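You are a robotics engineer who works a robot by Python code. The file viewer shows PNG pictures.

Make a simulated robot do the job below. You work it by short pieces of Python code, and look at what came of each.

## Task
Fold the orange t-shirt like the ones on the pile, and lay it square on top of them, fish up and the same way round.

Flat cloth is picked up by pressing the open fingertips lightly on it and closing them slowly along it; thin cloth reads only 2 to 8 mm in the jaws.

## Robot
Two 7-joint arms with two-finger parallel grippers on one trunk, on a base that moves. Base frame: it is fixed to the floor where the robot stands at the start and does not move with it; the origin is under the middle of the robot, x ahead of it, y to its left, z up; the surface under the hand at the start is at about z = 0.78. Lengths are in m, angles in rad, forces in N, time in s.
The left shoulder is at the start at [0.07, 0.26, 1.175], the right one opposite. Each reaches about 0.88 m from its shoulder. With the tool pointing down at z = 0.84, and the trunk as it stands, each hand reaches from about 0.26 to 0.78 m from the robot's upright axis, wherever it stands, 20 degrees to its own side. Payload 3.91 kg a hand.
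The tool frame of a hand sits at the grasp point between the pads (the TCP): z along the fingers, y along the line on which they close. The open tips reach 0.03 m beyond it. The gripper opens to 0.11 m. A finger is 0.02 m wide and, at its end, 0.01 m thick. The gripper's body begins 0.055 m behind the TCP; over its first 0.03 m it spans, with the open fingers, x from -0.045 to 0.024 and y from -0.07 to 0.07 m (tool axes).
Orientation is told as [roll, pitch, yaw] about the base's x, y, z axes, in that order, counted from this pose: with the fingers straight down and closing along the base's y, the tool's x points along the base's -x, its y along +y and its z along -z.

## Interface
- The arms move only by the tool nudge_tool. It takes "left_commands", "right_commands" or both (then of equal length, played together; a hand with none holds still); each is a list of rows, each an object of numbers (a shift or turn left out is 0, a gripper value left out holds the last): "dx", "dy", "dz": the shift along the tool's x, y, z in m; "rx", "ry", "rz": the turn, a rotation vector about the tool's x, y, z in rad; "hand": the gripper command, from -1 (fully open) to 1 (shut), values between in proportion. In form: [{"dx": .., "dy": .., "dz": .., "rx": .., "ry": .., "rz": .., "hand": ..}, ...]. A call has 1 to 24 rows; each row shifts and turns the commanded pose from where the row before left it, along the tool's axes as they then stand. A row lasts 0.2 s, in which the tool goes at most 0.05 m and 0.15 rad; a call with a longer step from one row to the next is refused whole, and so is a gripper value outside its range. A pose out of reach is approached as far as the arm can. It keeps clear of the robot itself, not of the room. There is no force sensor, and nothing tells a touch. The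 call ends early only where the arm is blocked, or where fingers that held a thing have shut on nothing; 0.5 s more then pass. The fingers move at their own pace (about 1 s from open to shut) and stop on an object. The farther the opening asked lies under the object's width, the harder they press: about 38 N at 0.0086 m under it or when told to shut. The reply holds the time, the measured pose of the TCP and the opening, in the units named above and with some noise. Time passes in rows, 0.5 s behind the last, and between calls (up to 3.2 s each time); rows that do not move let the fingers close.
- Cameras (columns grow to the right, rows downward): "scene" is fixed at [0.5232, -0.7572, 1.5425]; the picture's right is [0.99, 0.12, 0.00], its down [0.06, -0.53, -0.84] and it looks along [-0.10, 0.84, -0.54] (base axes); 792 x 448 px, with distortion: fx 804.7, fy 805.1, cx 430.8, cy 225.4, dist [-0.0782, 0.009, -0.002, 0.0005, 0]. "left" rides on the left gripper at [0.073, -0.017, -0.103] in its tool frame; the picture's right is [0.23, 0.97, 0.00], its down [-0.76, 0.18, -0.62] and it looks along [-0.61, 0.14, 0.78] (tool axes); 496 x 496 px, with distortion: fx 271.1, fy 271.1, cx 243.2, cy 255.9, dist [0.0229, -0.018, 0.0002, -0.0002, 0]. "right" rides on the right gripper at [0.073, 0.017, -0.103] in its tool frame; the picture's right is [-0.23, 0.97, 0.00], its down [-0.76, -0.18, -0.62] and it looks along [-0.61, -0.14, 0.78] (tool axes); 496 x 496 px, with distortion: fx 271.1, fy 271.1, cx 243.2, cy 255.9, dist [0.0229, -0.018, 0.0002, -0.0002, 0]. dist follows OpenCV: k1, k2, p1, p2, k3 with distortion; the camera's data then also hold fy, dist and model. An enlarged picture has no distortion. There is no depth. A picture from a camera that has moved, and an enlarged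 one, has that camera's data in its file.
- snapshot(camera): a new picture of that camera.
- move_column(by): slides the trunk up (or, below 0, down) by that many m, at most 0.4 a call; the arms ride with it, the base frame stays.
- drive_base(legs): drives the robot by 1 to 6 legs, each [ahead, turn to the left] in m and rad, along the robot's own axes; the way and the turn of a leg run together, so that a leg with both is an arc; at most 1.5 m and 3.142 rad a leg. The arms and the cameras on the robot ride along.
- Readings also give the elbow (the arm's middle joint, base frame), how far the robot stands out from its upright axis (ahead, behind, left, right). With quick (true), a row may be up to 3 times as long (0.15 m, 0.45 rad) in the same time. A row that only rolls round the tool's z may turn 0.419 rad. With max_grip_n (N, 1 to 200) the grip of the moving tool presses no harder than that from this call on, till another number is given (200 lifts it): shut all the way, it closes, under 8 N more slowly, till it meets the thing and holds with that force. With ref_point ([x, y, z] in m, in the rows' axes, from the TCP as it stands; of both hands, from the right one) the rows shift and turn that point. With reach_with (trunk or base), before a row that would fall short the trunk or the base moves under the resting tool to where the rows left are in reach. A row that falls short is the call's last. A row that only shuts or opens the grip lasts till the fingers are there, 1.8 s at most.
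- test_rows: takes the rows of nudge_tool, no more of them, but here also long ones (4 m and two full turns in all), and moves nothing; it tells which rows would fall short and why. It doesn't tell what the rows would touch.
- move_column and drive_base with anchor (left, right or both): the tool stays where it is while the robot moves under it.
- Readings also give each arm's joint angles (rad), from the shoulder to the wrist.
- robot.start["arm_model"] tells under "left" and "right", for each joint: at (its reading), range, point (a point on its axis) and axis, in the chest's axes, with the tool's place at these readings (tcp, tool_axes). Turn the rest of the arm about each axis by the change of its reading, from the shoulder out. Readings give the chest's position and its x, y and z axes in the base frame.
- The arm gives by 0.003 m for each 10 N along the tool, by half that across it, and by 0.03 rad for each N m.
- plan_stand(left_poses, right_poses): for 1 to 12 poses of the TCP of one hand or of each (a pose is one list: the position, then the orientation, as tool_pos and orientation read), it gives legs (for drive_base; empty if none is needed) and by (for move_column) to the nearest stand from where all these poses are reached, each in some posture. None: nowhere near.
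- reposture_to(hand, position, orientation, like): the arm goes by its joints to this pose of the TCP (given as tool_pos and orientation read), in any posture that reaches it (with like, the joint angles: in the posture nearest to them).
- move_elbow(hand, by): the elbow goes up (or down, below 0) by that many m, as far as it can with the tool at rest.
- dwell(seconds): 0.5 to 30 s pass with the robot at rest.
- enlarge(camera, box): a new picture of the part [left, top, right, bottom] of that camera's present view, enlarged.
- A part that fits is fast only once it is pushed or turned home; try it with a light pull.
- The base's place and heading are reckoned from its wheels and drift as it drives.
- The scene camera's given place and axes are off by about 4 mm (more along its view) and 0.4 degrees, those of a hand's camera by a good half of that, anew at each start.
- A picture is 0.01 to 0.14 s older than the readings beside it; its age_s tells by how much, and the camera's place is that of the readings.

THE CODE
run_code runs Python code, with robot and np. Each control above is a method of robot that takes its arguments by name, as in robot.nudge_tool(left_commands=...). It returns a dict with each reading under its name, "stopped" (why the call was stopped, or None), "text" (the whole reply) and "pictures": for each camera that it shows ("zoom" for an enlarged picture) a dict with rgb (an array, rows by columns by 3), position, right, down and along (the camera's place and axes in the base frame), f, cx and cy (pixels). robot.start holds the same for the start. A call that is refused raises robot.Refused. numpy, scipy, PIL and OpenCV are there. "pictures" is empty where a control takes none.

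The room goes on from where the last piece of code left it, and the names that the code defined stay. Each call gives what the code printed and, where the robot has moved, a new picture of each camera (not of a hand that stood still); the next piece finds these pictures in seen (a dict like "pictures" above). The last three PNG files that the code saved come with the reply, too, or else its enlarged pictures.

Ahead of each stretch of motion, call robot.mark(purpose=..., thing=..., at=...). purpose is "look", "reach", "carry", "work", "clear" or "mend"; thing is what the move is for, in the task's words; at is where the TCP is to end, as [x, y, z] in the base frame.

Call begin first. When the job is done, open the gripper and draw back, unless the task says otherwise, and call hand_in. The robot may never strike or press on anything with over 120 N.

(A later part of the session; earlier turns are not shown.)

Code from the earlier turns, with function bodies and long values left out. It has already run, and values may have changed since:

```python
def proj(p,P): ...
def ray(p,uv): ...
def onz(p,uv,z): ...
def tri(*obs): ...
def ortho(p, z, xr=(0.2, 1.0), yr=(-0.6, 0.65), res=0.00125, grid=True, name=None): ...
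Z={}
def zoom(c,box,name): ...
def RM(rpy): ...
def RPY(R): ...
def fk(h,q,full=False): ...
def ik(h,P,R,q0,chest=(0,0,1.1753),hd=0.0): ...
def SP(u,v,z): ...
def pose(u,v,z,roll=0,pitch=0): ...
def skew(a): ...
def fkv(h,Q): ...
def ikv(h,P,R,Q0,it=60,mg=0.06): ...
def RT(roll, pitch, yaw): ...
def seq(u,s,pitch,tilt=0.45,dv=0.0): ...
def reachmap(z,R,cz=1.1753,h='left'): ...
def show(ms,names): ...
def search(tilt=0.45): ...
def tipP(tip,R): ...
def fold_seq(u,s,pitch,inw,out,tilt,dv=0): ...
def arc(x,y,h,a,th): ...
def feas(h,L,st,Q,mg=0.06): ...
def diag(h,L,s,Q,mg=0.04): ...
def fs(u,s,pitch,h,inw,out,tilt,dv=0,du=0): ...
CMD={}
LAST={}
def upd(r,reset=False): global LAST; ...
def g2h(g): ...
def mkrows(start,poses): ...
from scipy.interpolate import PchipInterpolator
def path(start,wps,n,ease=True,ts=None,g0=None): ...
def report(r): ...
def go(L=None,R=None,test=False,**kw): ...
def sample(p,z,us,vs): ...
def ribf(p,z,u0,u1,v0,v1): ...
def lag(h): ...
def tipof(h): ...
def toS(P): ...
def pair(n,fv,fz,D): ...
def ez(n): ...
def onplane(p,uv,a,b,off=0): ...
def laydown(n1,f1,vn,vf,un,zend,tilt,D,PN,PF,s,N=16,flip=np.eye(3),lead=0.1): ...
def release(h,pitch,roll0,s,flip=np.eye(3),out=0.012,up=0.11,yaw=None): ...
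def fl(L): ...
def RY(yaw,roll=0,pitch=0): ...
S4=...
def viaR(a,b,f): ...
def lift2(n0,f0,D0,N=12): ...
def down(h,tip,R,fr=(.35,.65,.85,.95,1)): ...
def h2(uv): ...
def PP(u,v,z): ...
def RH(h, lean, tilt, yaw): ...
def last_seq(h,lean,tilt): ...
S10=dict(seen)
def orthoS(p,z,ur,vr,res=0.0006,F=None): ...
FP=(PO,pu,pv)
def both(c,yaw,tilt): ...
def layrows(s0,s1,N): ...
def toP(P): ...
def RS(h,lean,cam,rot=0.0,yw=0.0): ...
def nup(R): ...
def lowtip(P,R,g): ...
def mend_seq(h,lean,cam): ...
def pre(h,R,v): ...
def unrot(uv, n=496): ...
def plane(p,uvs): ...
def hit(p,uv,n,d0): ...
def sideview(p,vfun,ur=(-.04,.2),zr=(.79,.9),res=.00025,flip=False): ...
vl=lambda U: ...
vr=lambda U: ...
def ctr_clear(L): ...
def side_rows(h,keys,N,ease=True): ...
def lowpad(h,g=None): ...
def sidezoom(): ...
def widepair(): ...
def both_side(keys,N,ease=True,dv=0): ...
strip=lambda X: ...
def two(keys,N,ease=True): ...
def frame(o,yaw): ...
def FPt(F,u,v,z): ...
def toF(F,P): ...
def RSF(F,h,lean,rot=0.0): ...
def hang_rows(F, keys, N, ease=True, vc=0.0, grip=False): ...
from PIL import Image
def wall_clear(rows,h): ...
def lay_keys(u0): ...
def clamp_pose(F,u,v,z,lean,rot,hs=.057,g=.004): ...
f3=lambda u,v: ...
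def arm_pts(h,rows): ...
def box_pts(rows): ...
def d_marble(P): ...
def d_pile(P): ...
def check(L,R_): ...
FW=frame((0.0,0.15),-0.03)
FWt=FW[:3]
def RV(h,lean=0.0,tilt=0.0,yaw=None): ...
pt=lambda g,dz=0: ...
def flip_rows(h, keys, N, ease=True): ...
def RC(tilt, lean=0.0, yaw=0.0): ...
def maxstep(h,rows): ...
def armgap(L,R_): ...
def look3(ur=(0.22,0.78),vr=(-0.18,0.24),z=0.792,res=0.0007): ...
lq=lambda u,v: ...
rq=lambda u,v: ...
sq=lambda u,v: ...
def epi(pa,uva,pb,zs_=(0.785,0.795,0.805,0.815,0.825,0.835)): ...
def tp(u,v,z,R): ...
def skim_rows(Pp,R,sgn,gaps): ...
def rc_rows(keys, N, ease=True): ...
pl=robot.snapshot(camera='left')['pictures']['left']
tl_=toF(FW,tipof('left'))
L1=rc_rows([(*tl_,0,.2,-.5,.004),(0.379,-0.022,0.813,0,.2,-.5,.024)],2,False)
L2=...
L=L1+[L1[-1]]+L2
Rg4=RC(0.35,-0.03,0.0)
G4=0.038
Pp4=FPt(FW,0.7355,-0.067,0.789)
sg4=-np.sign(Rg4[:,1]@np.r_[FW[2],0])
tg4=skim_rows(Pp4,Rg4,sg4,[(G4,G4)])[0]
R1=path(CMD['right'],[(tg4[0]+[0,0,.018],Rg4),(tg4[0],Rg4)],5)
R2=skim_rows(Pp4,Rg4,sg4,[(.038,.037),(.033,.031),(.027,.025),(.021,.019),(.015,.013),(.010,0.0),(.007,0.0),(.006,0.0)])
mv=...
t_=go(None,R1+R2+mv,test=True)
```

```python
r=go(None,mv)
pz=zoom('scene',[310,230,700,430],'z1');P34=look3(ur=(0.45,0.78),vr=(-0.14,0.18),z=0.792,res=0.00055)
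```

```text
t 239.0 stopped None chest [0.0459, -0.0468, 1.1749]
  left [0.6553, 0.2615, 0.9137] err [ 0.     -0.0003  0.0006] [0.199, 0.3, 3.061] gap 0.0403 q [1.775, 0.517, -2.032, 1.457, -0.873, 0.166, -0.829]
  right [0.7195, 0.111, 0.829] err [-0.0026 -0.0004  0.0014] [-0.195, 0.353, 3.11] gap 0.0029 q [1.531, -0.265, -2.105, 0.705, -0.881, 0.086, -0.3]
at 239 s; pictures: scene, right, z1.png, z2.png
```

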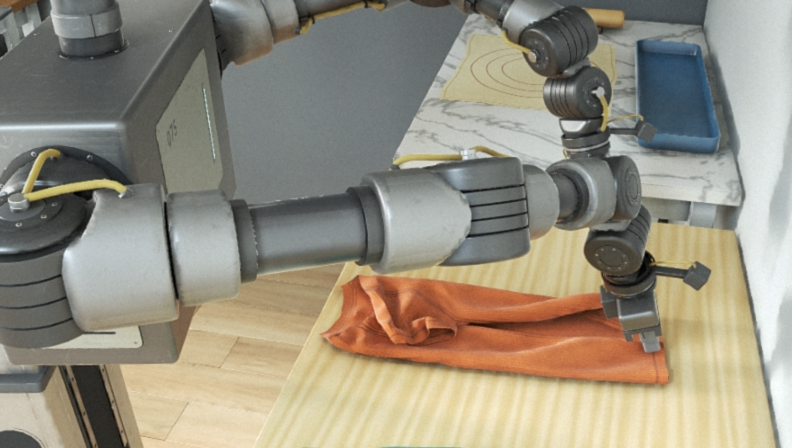

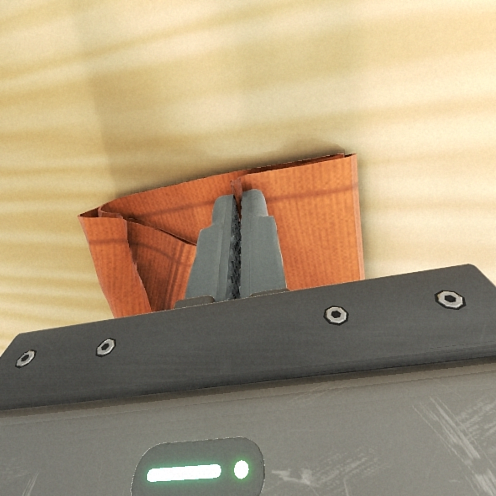

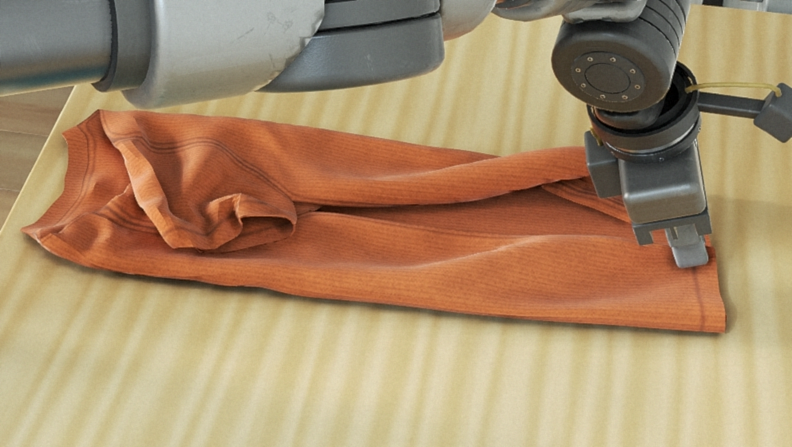

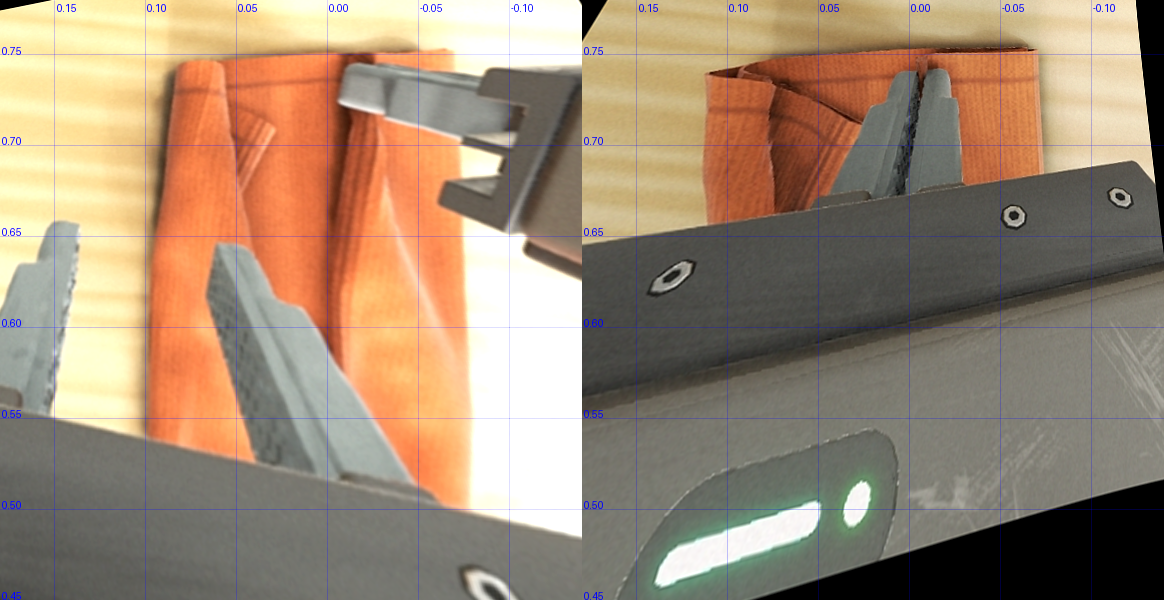

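```python
ims_=[]
for k in ('r_pile','r_pile2','r_pile_b'):
    ims_.append(orthoS(Z[k],0.828,(-0.05,0.30),(-0.15,0.15),0.0006,FP))
Image.fromarray(np.hstack(ims_)).save('z2.png')
Image.fromarray(np.hstack([S10['right']['rgb'],S10['left']['rgb'],S4['right']['rgb']])).save('z3.png')
Image.fromarray(np.hstack([orthoS(S10['right'],0.825,(-0.05,0.30),(-0.15,0.15),0.0006,FP),orthoS(S4['right'],0.825,(-0.05,0.30),(-0.15,0.15),0.0006,FP)])).save('z1.png')
```

```text
at 239 s; pictures: z2.png, z3.png, z1.png
```

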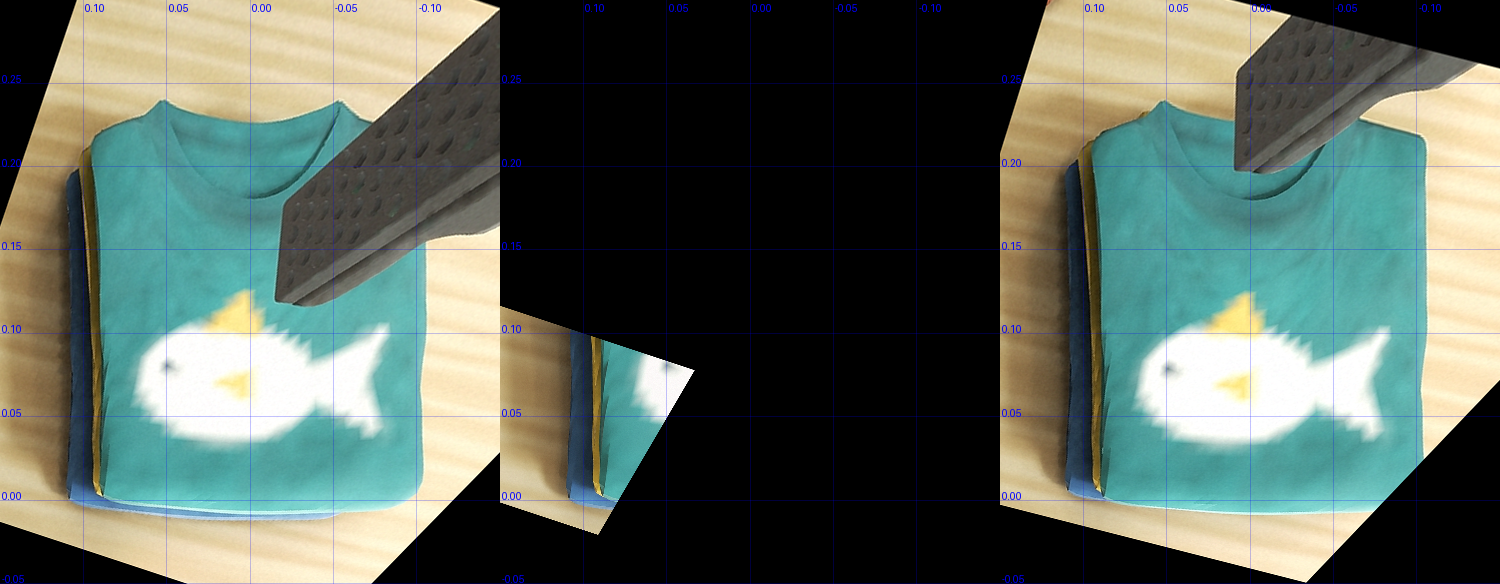

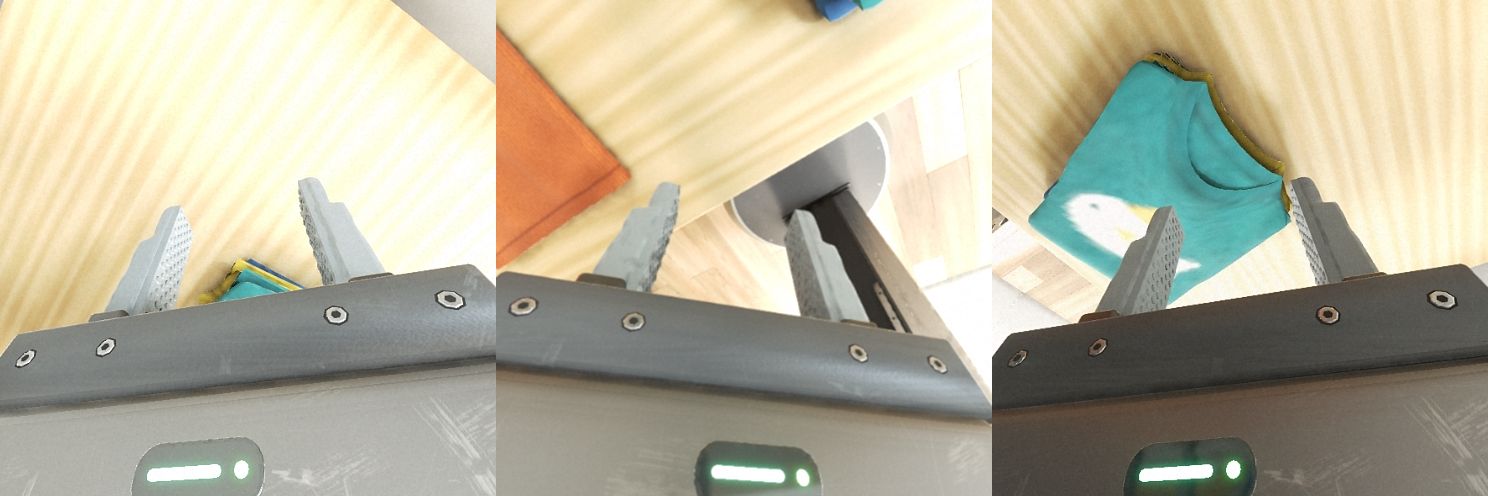

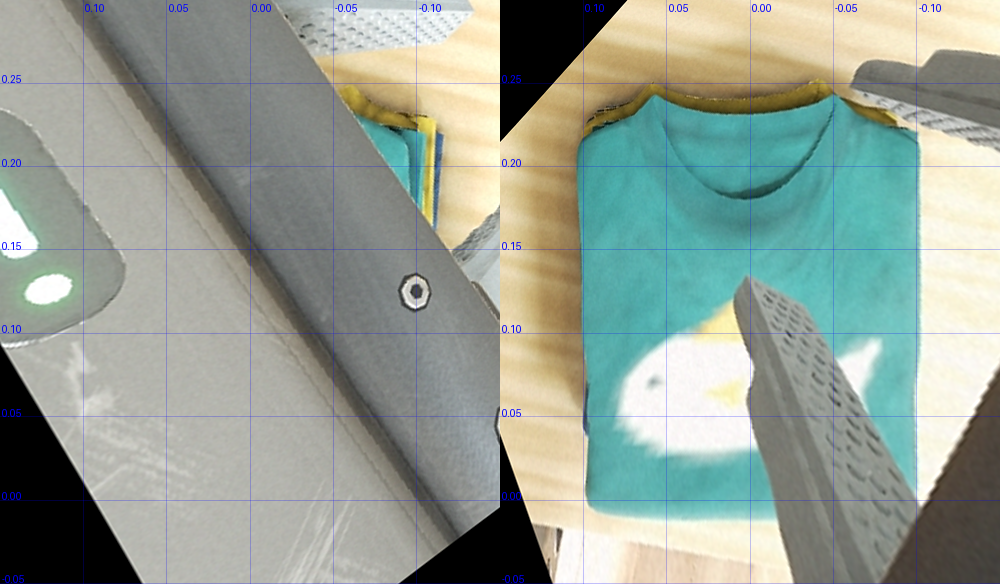

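```python
tr_=toF(FW,tipof('right'))
R1=rc_rows([(*tr_,.35,-.2,0,.004),(0.733,-0.011,0.803,.35,-.2,0,.024)],2,False);R1+=[R1[-1]]
R1+=rc_rows([(0.733,-0.011,0.803,.35,-.2,0,.024),(0.73,-0.018,0.835,.35,-.2,0,.026)],2,False)
fw=np.array([np.cos(.156),np.sin(.156),0])*0.05
Rr=RV('right',0.25,0.0);Rl=RV('left',0.0,0.0,FW[3]-0.5)
eR=(tp(0.70,-0.12,0.88,Rr)[0]-fw,Rr,0.036);eL=(tp(0.705,0.047,0.84,Rl)[0]-fw,Rl,0.036)
R2=path(R1[-1][:2],[((R1[-1][0]+eR[0])/2+[0,-.01,.015],viaR(R1[-1][1],Rr,.45),.03),eR],15,g0=.026)
L2=path(CMD['left'],[(CMD['left'][0]+[0,0,0.0],viaR(CMD['left'][1],Rl,.5),.038),eL],15,g0=.04,ts=[0,.5,1])
L=[CMD['left']]*5+L2;R_=R1+R2
print(maxstep('left',L),maxstep('right',R_),armgap(L,R_));check(L,R_)
t_=go(L,R_,test=True)
st=np.array([[0.0458+fw[0],-0.047+fw[1],0.156,1.175]])
for h,Ls in (('left',[tp(0.71,0.045,0.785,Rl),tp(0.72,0.135,0.86,RV('left',.2,0.1,FW[3]-.3)),tp(0.725,0.045,0.80,RV('left',.1,0.1)),tp(0.725,0.09,0.785,RV('left',.1,0))]),('right',[tp(0.725,-0.05,0.785,RV('right',.15,0))])):
    ok,Qs=feas(h,Ls,st,np.array(LAST[h+'_joint angles']),mg=.03);print(h,ok,[np.round(q[0],2).tolist() for q in Qs])
```

```text
(np.float64(0.018), np.float64(0.1)) (np.float64(0.016), np.float64(0.149)) {'arm': np.float64(0.104), 'box': np.float64(0.063), 'camL': np.float64(0.134), 'camR': np.float64(0.147), 'boxarm': np.float64(0.073)}
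left: ik 0.0000 marble arm 0.195 box 0.154 | pile arm 0.298 box 0.280 | table arm 0.158 box 0.143 | wall 0.150
right: ik 0.0000 marble arm 0.349 box 0.311 | pile arm 0.186 box 0.150 | table arm 0.108 box 0.069 | wall 0.093
every row is in reach
left [ True] [[1.46, 0.02, -1.75, 0.72, -1.37, 0.06, 0.04], [1.54, 0.27, -1.61, 0.76, -1.42, 0.22, 0.0], [1.41, 0.14, -1.51, 0.86, -1.36, -0.11, 0.5], [1.43, 0.04, -1.64, 0.45, -1.38, 0.11, 0.24]]
right [ True] [[1.42, -0.28, -1.73, 0.35, -1.28, 0.16, 0.85]]
at 239 s; pictures: scene
```

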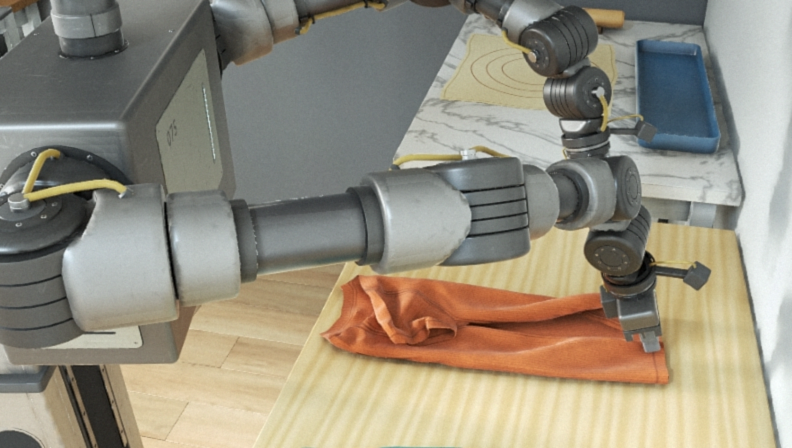

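```python
fw=np.array([np.cos(.156),np.sin(.156),0])*0.075
eR=(tp(0.70,-0.12,0.88,Rr)[0]-fw,Rr,0.036);eL=(tp(0.705,0.047,0.85,Rl)[0]-fw,Rl,0.036)
R2=path(R1[-1][:2],[((R1[-1][0]+eR[0])/2+[0,-.01,.015],viaR(R1[-1][1],Rr,.48),.03),eR],16,g0=.026)
L2=path(CMD['left'],[(CMD['left'][0]+[-.005,-.015,-0.005],viaR(CMD['left'][1],Rl,.5),.038),eL],16,g0=.04,ts=[0,.5,1])
L=[CMD['left']]*5+L2;R_=R1+R2
print(maxstep('left',L),maxstep('right',R_),armgap(L,R_))
t_=go(L,R_,test=True)
if 'every row' in t_['text']:
    robot.mark(purpose='mend',thing='orange t-shirt hem, left flap',at=[float(x) for x in eL[0]+fw])
    r=go(L,R_)
    r=robot.drive_base(legs=[[0.075,0.0]]);upd(r,True);report(r);print(r['robot x, y, heading'])
    pz=zoom('scene',[310,230,700,430],'z1');P35=look3(ur=(0.50,0.80),vr=(-0.12,0.16),z=0.790,res=0.0005)
```

```text
(np.float64(0.014), np.float64(0.093)) (np.float64(0.016), np.float64(0.137)) {'arm': np.float64(0.104), 'box': np.float64(0.062), 'camL': np.float64(0.134), 'camR': np.float64(0.147), 'boxarm': np.float64(0.073)}
every row is in reach
t 243.7 stopped None chest [0.0455, -0.0471, 1.1733]
  left [0.6315, 0.1635, 0.8804] err [-0.0005 -0.0007  0.0004] [0.002, 0.0, -2.105] gap 0.0374 q [1.696, 0.131, -1.977, 1.197, -1.248, 0.255, 0.394]
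  right [0.6191, -0.0104, 0.9102] err [-0.0027 -0.0004  0.0011] [0.0, -0.248, 1.545] gap 0.036 q [1.637, 0.237, -1.709, 1.466, -1.21, 0.113, 1.433]
t 245.4 stopped None chest [0.1174, -0.0361, 1.1734]
  left [0.7034, 0.1755, 0.8821] err [0. 0. 0.] [0.002, 0.0, -2.103] gap 0.0374 q [1.696, 0.131, -1.977, 1.197, -1.25, 0.257, 0.396]
  right [0.6913, 0.0022, 0.9118] err [0. 0. 0.] [-0.002, -0.25, 1.547] gap 0.036 q [1.637, 0.237, -1.707, 1.47, -1.21, 0.113, 1.435]
[0.1218, -0.0332, 0.157]
at 245 s; pictures: scene, right, left, z1.png, z2.png
```

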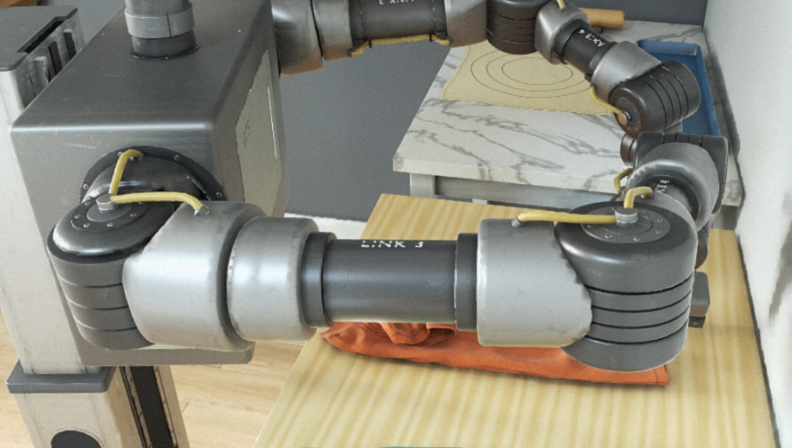

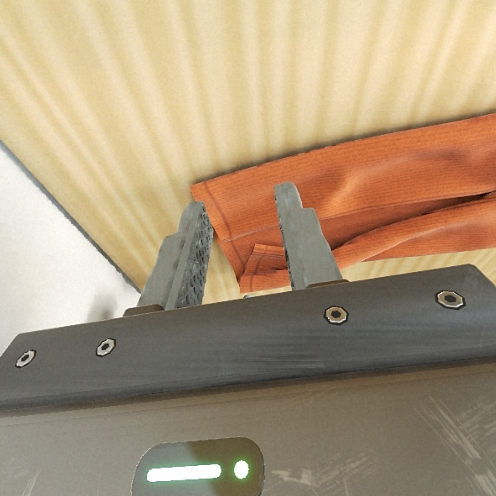

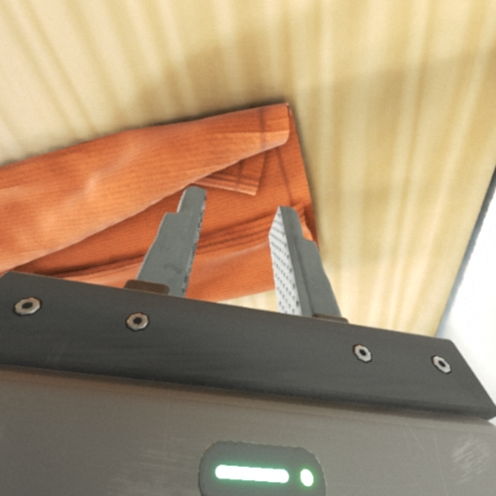

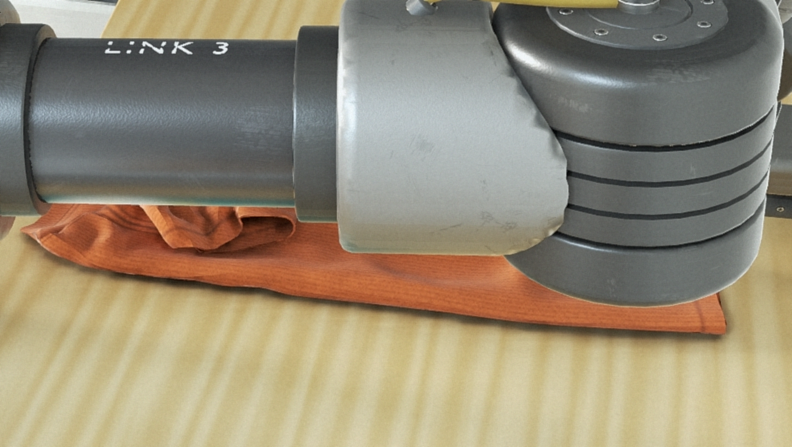

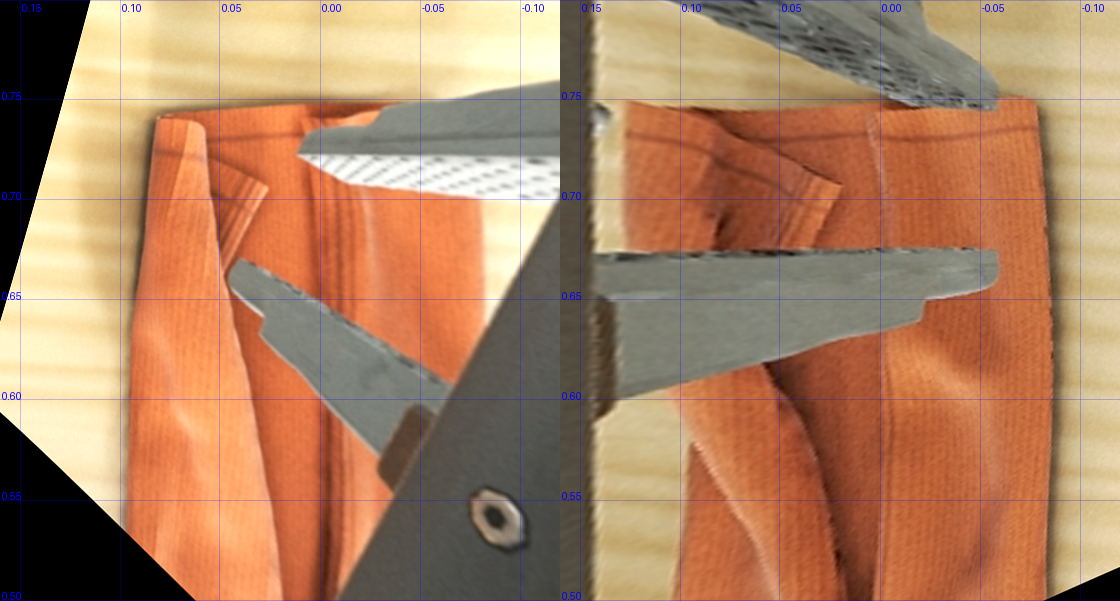

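```python
Rg5=RV('left',0.0,-0.04,FW[3]-0.5);G5=0.034
Pp5=FPt(FW,0.691,0.047,0.7858);e5=np.r_[np.cos(FW[3]-.5),np.sin(FW[3]-.5),0];sg5=-np.sign(Rg5[:,1]@e5)
tg5=skim_rows(Pp5,Rg5,sg5,[(G5,G5)])[0];print(toF(FW,tg5[0]+.03*Rg5[:,2]))
L=path(CMD['left'],[(tg5[0]+[0,0,.018],Rg5,G5),(tg5[0],Rg5,G5)],6,g0=.036)
t_=go(L,None,test=True)
if 'every row' in t_['text']:
    r=go(L,None);print(lag('left'))
    zl1=zoom('left',[140,110,350,320],'zl1');zr1=zoom('right',[200,200,340,340],'zr1')
```

```text
[0.70590697 0.03885629 0.78512018]
every row is in reach
t 247.0 stopped None chest [0.1193, -0.0359, 1.1734]
  left [0.7086, 0.1668, 0.8143] err [ 0.0008 -0.0003 -0.0008] [-0.04, 0.0, -2.103] gap 0.0342 q [1.576, 0.037, -2.046, 1.012, -1.203, 0.262, 0.328]
  right [0.6925, 0.0022, 0.9107] err [ 0.0012  0.     -0.0011] [0.0, -0.25, 1.547] gap 0.036 q [1.637, 0.237, -1.707, 1.47, -1.21, 0.112, 1.435]
-0.0007961845186565952
at 247 s; pictures: scene, left, zl1.png, zr1.png
```

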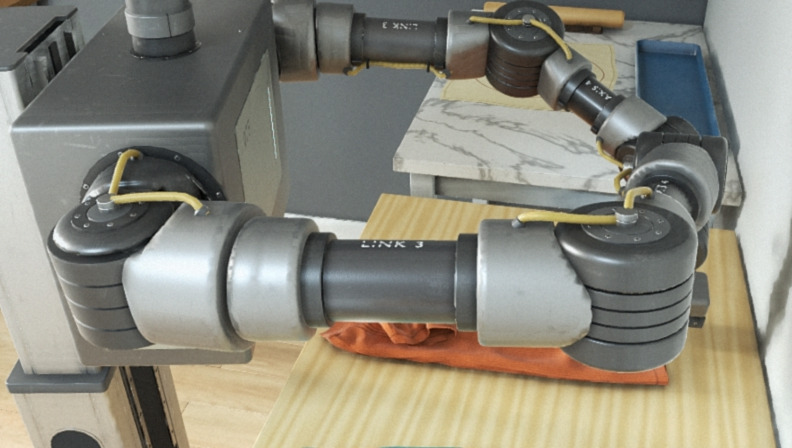

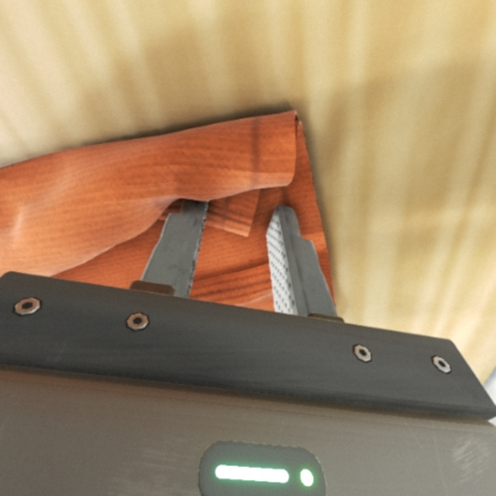

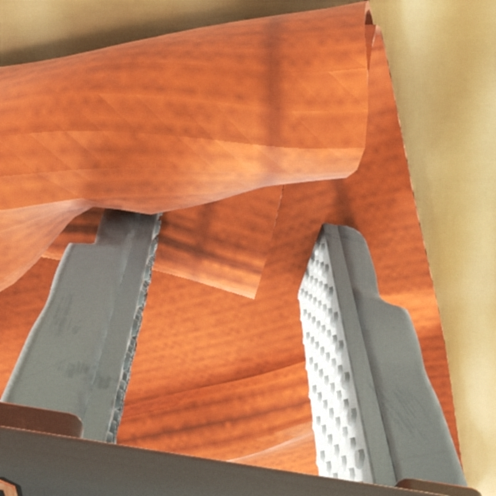

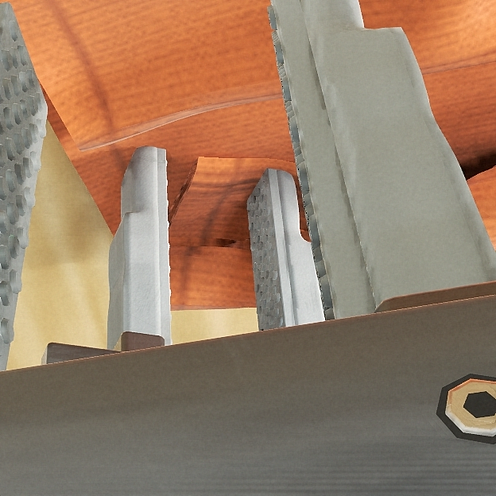

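```python
Pp5b=Pp5+[0,0,0.0005]
L=skim_rows(Pp5b,Rg5,sg5,[(.030,.028),(.024,.022),(.018,.016),(.012,0.0),(.008,0.0),(.006,0.0),(.006,0.0)])
r=go(L,None);print(lag('left'))
zl1=zoom('left',[140,110,350,320],'zl1');zr1=zoom('right',[200,200,340,340],'zr1')
```

```text
t 249.2 stopped None chest [0.1193, -0.0358, 1.1733]
  left [0.6964, 0.1748, 0.8151] err [ 0.0007  0.0007 -0.0011] [-0.04, 0.002, -2.103] gap 0.004 q [1.581, 0.089, -2.021, 1.112, -1.206, 0.216, 0.367]
  right [0.6925, 0.0022, 0.9107] err [ 0.0012  0.     -0.0011] [0.0, -0.25, 1.547] gap 0.036 q [1.637, 0.237, -1.707, 1.47, -1.21, 0.112, 1.435]
-0.0010560351972693782
at 249 s; pictures: scene, left, zl1.png, zr1.png
```

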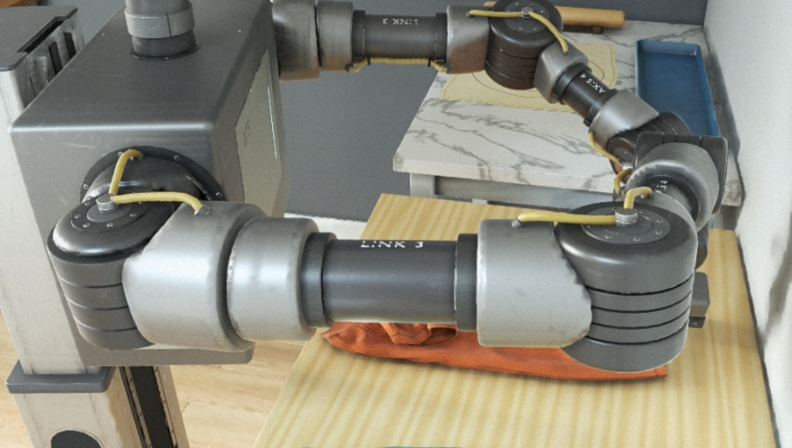

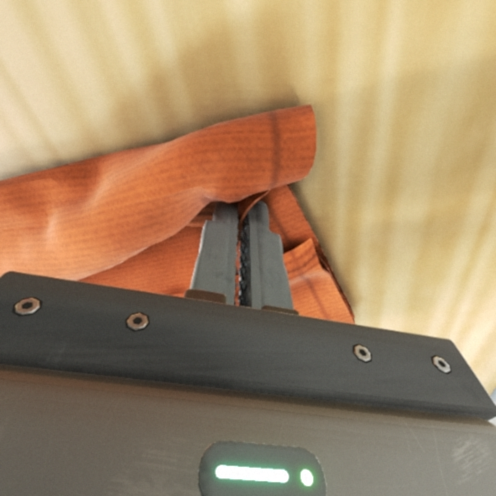

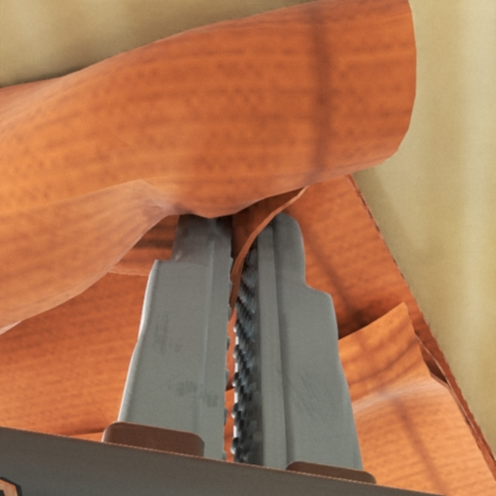

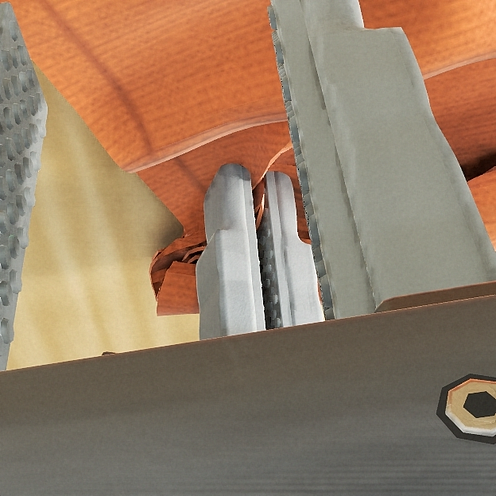

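```python
def rv_rows(h,keys,N,ease=True):
    # keys: u,v,z,lean,tilt,yaw[,gap] of the tip
    K=np.array(keys,float);s=np.r_[0,np.cumsum(np.linalg.norm(np.diff(K[:,:3],axis=0),axis=1)+0.1*np.linalg.norm(np.diff(K[:,3:6],axis=0),axis=1)+1e-5)]
    f=PchipInterpolator(s/s[-1],K);out=[]
    for t in (ez(N) if ease else np.arange(1,N+1)/N):
        k=f(min(t,1));out.append(tp(k[0],k[1],k[2],RV(h,k[3],k[4],FW[3]+k[5]))+((float(k[6]),) if len(k)>6 else ()))
    return out
tl_=toF(FW,tipof('left'));print(tl_)
L=rv_rows('left',[(*tl_,0,-.04,-.5),(0.703,0.044,0.803,0,-.02,-.48),(0.712,0.05,0.825,0.02,0,-.42)],4)
r=go(L,None)
zl1=zoom('left',[100,70,390,360],'zl1');zr1=zoom('right',[170,160,370,360],'zr1')
```

```text
[0.69363064 0.04556287 0.78618003]
t 250.4 stopped None chest [0.1194, -0.0359, 1.1733]
  left [0.7145, 0.1793, 0.8534] err [ 0.0011  0.0001 -0.0016] [-0.002, -0.021, -2.023] gap 0.004 q [1.632, 0.11, -1.977, 1.082, -1.236, 0.258, 0.394]
  right [0.6926, 0.0021, 0.9106] err [ 0.0013 -0.0001 -0.0012] [0.0, -0.25, 1.547] gap 0.036 q [1.637, 0.237, -1.707, 1.47, -1.21, 0.112, 1.435]
at 251 s; pictures: scene, left, zl1.png, zr1.png
```

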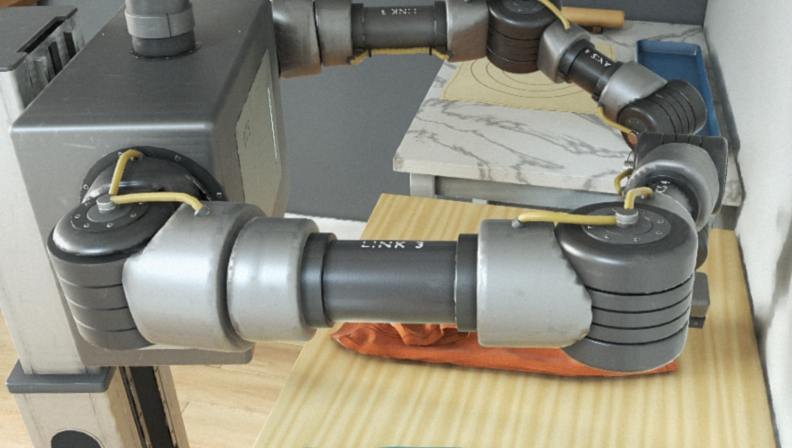

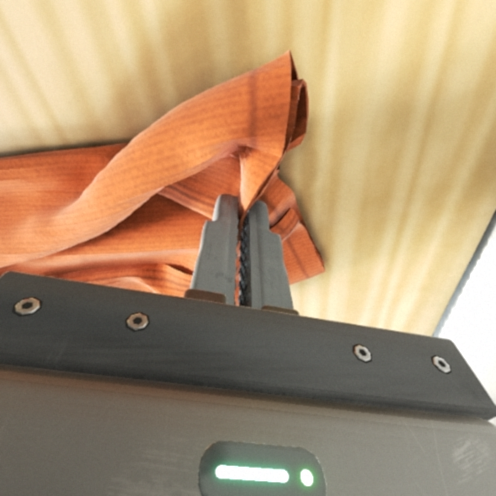

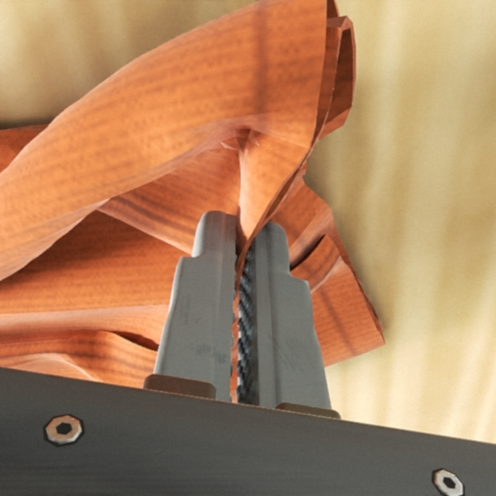

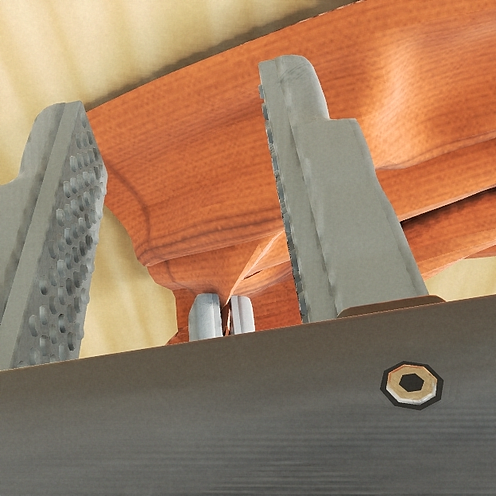

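```python
tl_=toF(FW,tipof('left'))
L=rv_rows('left',[(*tl_,0.02,0,-.42),(0.715,0.048,0.81,0.01,0,-.44),(0.716,0.047,0.7965,0,0,-.45)],3)
R5=L[-1][1];e5=np.r_[np.cos(FW[3]-.45),np.sin(FW[3]-.45),0]
L+=[(L[-1][0]+e5*0.003,R5,0.016),(L[-1][0]+e5*0.005,R5,0.016),(L[-1][0]+e5*0.005,R5,0.016)]
r=go(L,None)
zl1=zoom('left',[100,70,390,360],'zl1');zr1=zoom('right',[200,190,340,330],'zr1')
```

```text
t 252.0 stopped None chest [0.1194, -0.0358, 1.1733]
  left [0.7224, 0.1733, 0.8248] err [ 0.0009  0.0001 -0.0017] [-0.007, -0.002, -2.049] gap 0.0158 q [1.581, 0.051, -2.019, 0.977, -1.203, 0.258, 0.337]
  right [0.6926, 0.0023, 0.9106] err [ 0.0013  0.0001 -0.0012] [0.0, -0.25, 1.547] gap 0.036 q [1.637, 0.237, -1.707, 1.47, -1.21, 0.112, 1.435]
at 252 s; pictures: scene, left, zl1.png, zr1.png
```

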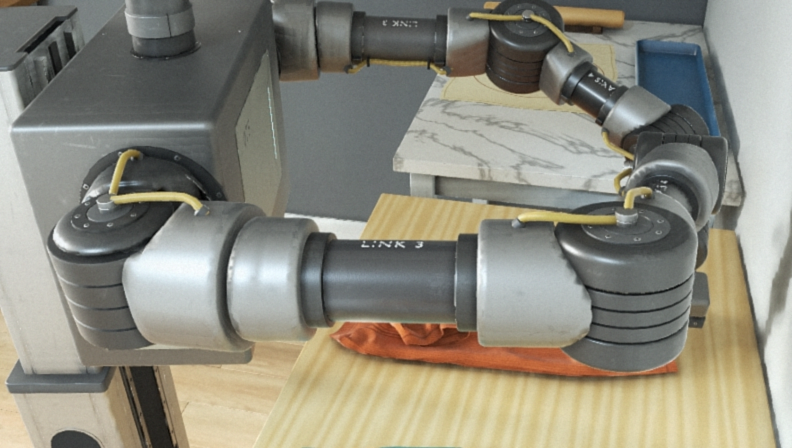

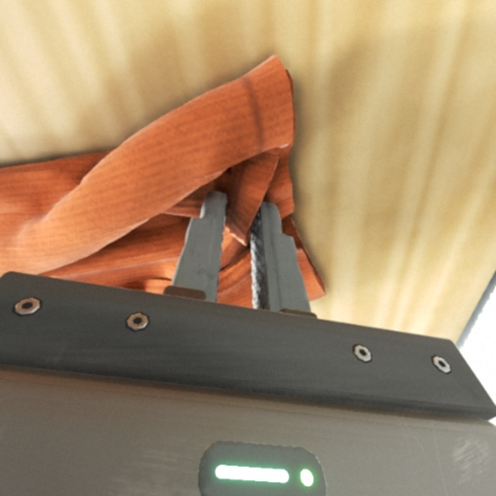

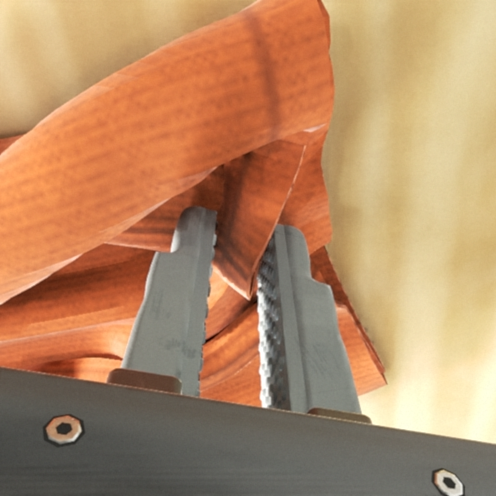

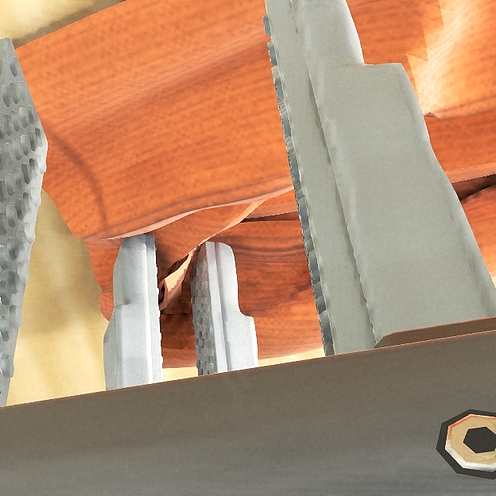

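```python
P5=CMD['left'][0]
L=[(P5+[0,0,.002],R5,0.0),(P5+[0,0,.003],R5,0.0),(P5+[0,0,.003],R5,0.0),(P5+[0,0,.003],R5,0.0)]
r=go(L,None)
if r['left_finger_gap']>0.0012:
    tl_=toF(FW,tipof('left'))
    L=rv_rows('left',[(*tl_,0,0,-.45),(0.724,0.052,0.815,0.02,0,-.42),(0.728,0.062,0.835,0.04,0,-.36)],4)
    r=go(L,None)
zl1=zoom('left',[80,50,410,380],'zl1');zr1=zoom('right',[150,140,380,370],'zr1')
```

```text
t 253.0 stopped None chest [0.1193, -0.0358, 1.1733]
  left [0.7224, 0.1737, 0.8278] err [ 0.0009  0.0005 -0.0017] [-0.003, 0.0, -2.049] gap 0.005 q [1.588, 0.056, -2.016, 0.988, -1.206, 0.253, 0.342]
  right [0.6925, 0.0022, 0.9106] err [ 0.0012  0.     -0.0012] [0.0, -0.25, 1.547] gap 0.036 q [1.637, 0.237, -1.707, 1.47, -1.21, 0.112, 1.435]
t 254.3 stopped None chest [0.1194, -0.0359, 1.1733]
  left [0.7309, 0.1921, 0.8638] err [ 0.0009  0.0009 -0.0012] [-0.003, -0.04, -1.958] gap 0.005 q [1.635, 0.091, -1.984, 0.955, -1.258, 0.323, 0.356]
  right [0.6926, 0.0021, 0.9106] err [ 0.0013 -0.0001 -0.0012] [0.0, -0.25, 1.547] gap 0.036 q [1.637, 0.237, -1.707, 1.47, -1.21, 0.112, 1.435]
at 254 s; pictures: scene, left, zl1.png, zr1.png
```

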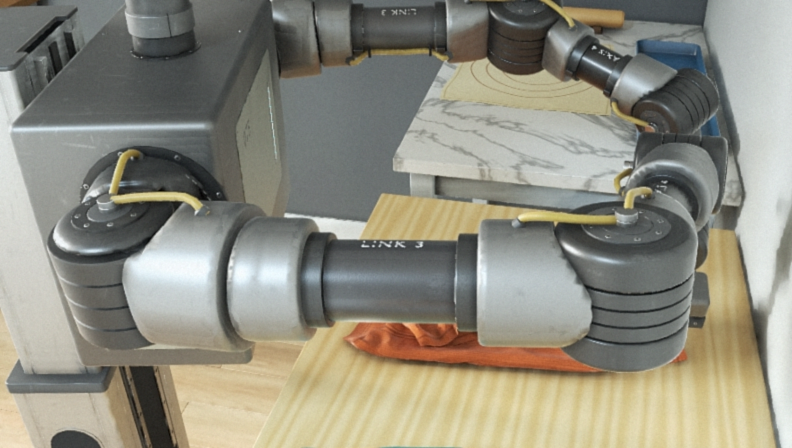

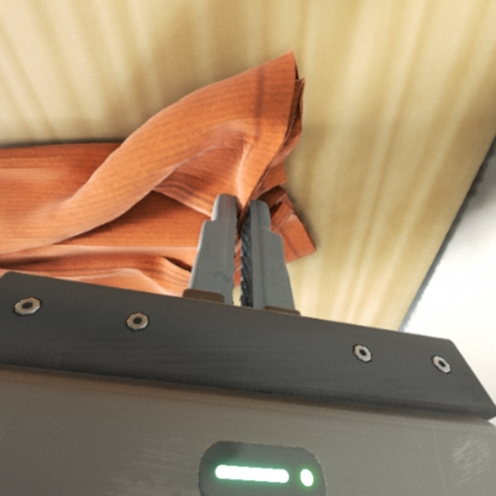

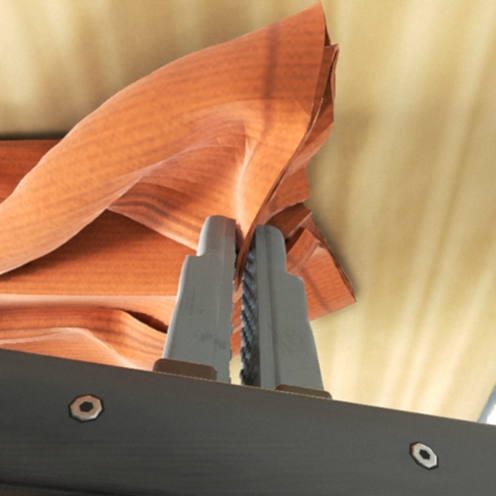

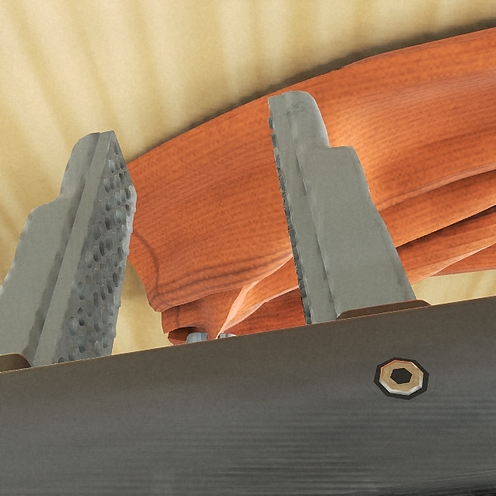

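```python
tl_=toF(FW,tipof('left'))
L=rv_rows('left',[(*tl_,0.04,0,-.36),(0.734,0.054,0.812,0.02,0,-.4),(0.738,0.047,0.793,0,-.02,-.45),(0.739,0.046,0.7865,0,-.03,-.46)],5)
R5=L[-1][1];e5=np.r_[np.cos(FW[3]-.46),np.sin(FW[3]-.46),0];sg5=-np.sign(R5[:,1]@e5)
Pp6=L[-1][0]+0.03*R5[:,2]-e5*0.0025
L+=skim_rows(Pp6,R5,sg5,[(.008,.014),(.014,.020),(.020,.026),(.026,.032),(.032,.036),(.036,.036)])
t_=go(L,None,test=True)
if 'every row' in t_['text']:
    r=go(L,None)
    zl1=zoom('left',[80,50,410,380],'zl1');zr1=zoom('right',[150,140,380,370],'zr1')
```

```text
every row is in reach
t 257.0 stopped None chest [0.1185, -0.0357, 1.1733]
  left [0.7551, 0.1669, 0.8164] err [0.0006 0.0008 0.0005] [-0.028, 0.002, -2.061] gap 0.0356 q [1.524, -0.166, -2.238, 0.522, -1.194, 0.536, 0.154]
  right [0.6919, 0.0023, 0.911] err [ 0.0006  0.0001 -0.0008] [-0.002, -0.25, 1.547] gap 0.036 q [1.637, 0.237, -1.707, 1.47, -1.21, 0.112, 1.435]
at 257 s; pictures: scene, left, zl1.png, zr1.png
```

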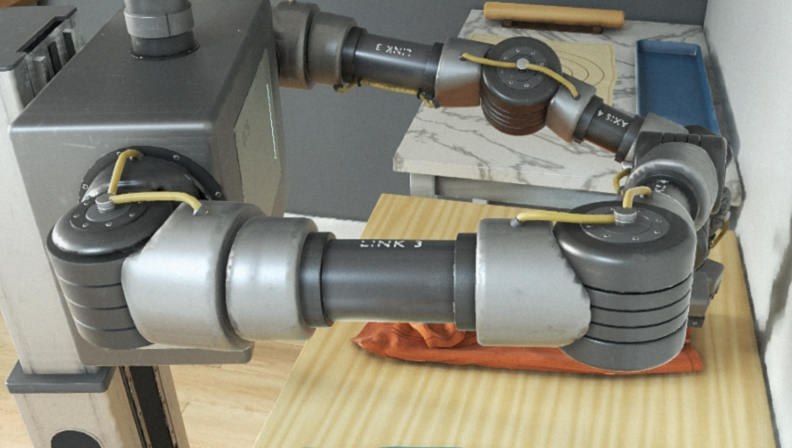

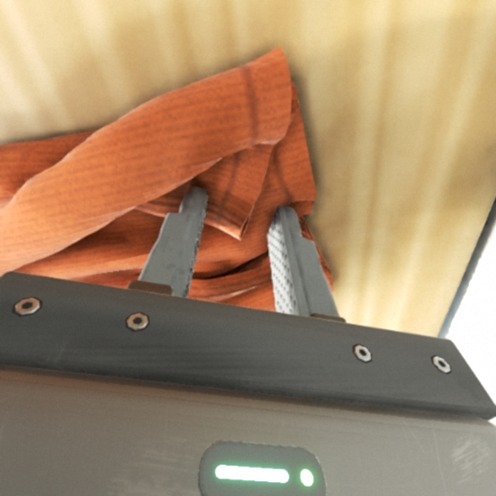

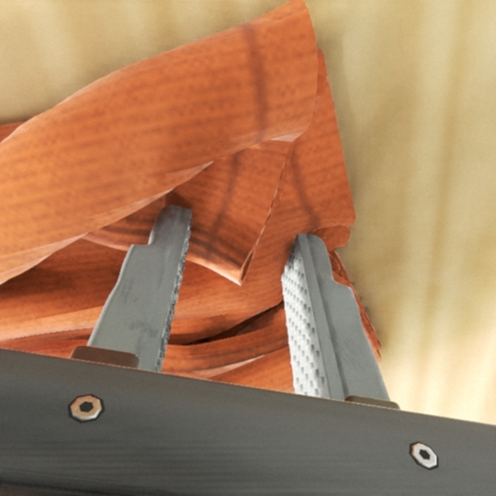

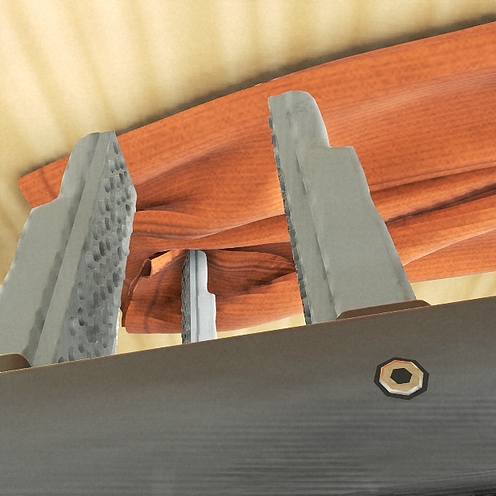

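```python
for uv in [(241,285),(272,205),(190,255)]:
    print(uv,[(z,np.round(proj(zr1,onz(zl1,[uv],z)[0])).astype(int).tolist(),toF(FW,onz(zl1,[uv],z)[0]).round(3)[:2].tolist()) for z in (0.786,0.792,0.798,0.804,0.81)])
zr2=zoom('right',[200,235,270,305],'zr2');print(zr2['f'],zr2['cx'],zr2['cy'])
for uv in [(241,285)]:
    print([(z,np.round(proj(zr2,onz(zl1,[uv],z)[0])).astype(int).tolist()) for z in (0.786,0.792,0.798,0.804,0.81)])
```

```text
(241, 285) [(0.786, [156, 235], [0.748, 0.023]), (0.792, [156, 248], [0.75, 0.027]), (0.798, [156, 261], [0.751, 0.031]), (0.804, [156, 275], [0.752, 0.035]), (0.81, [156, 288], [0.753, 0.039])]
(272, 205) [(0.786, [140, 271], [0.767, 0.053]), (0.792, [141, 282], [0.767, 0.056]), (0.798, [142, 293], [0.768, 0.058]), (0.804, [142, 303], [0.768, 0.061]), (0.81, [143, 314], [0.768, 0.063])]
(190, 255) [(0.786, [190, 249], [0.733, 0.04]), (0.792, [189, 261], [0.735, 0.043]), (0.798, [187, 273], [0.737, 0.046]), (0.804, [186, 285], [0.738, 0.05]), (0.81, [184, 297], [0.74, 0.053])]
1922.1 306.0 148.2
[(0.786, [158, 100]), (0.792, [158, 143]), (0.798, [158, 186]), (0.804, [158, 229]), (0.81, [158, 272])]
at 257 s; pictures: zr2.png
```

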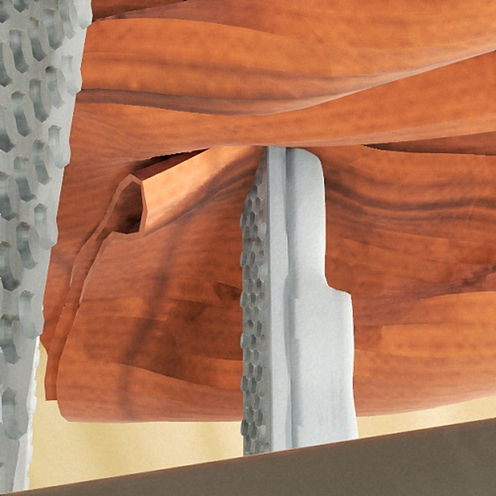

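```python
def Rt(t): return RV('left',0,t,FW[3]-.46)
L=skim_rows(Pp6,Rt(.09),sg5,[(.036,.036)])+skim_rows(Pp6+[0,0,.0005],Rt(.2),sg5,[(.036,.036),(.032,.029),(.026,.023),(.020,.017)])
L+=skim_rows(Pp6+[0,0,.002],Rt(.2),sg5,[(.014,0.0)])+skim_rows(Pp6+[0,0,.004],Rt(.2),sg5,[(.009,0.0),(.006,0.0),(.006,0.0)])
r=go(L,None)
if r['left_finger_gap']>0.0012:
    tl_=toF(FW,tipof('left'))
    L=rv_rows('left',[(*tl_,0,.2,-.46),(0.741,0.05,0.808,0.02,.2,-.44),(0.742,0.056,0.822,0.04,.2,-.4)],3)
    r=go(L,None)
zl1=zoom('left',[80,50,410,380],'zl1');zr1=zoom('right',[150,140,380,370],'zr1')
```

```text
t 258.9 stopped None chest [0.1194, -0.0358, 1.1711]
  left [0.7357, 0.177, 0.8193] err [ 0.0005  0.0006 -0.0012] [0.199, -0.005, -2.063] gap 0.0061 q [1.56, 0.204, -1.939, 1.19, -1.033, 0.058, 0.382]
  right [0.6926, 0.0021, 0.9106] err [ 0.0013 -0.0001 -0.0012] [0.0, -0.25, 1.547] gap 0.036 q [1.641, 0.239, -1.705, 1.471, -1.213, 0.115, 1.436]
t 259.9 stopped None chest [0.1192, -0.0358, 1.1711]
  left [0.7389, 0.1873, 0.85] err [ 0.0005  0.     -0.0014] [0.196, -0.037, -2.012] gap 0.0061 q [1.604, 0.234, -1.904, 1.197, -1.08, 0.105, 0.412]
  right [0.6924, 0.0022, 0.9107] err [ 0.0011  0.     -0.0011] [0.0, -0.25, 1.547] gap 0.036 q [1.641, 0.239, -1.705, 1.471, -1.211, 0.115, 1.436]
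at 260 s; pictures: scene, left, zl1.png, zr1.png
```

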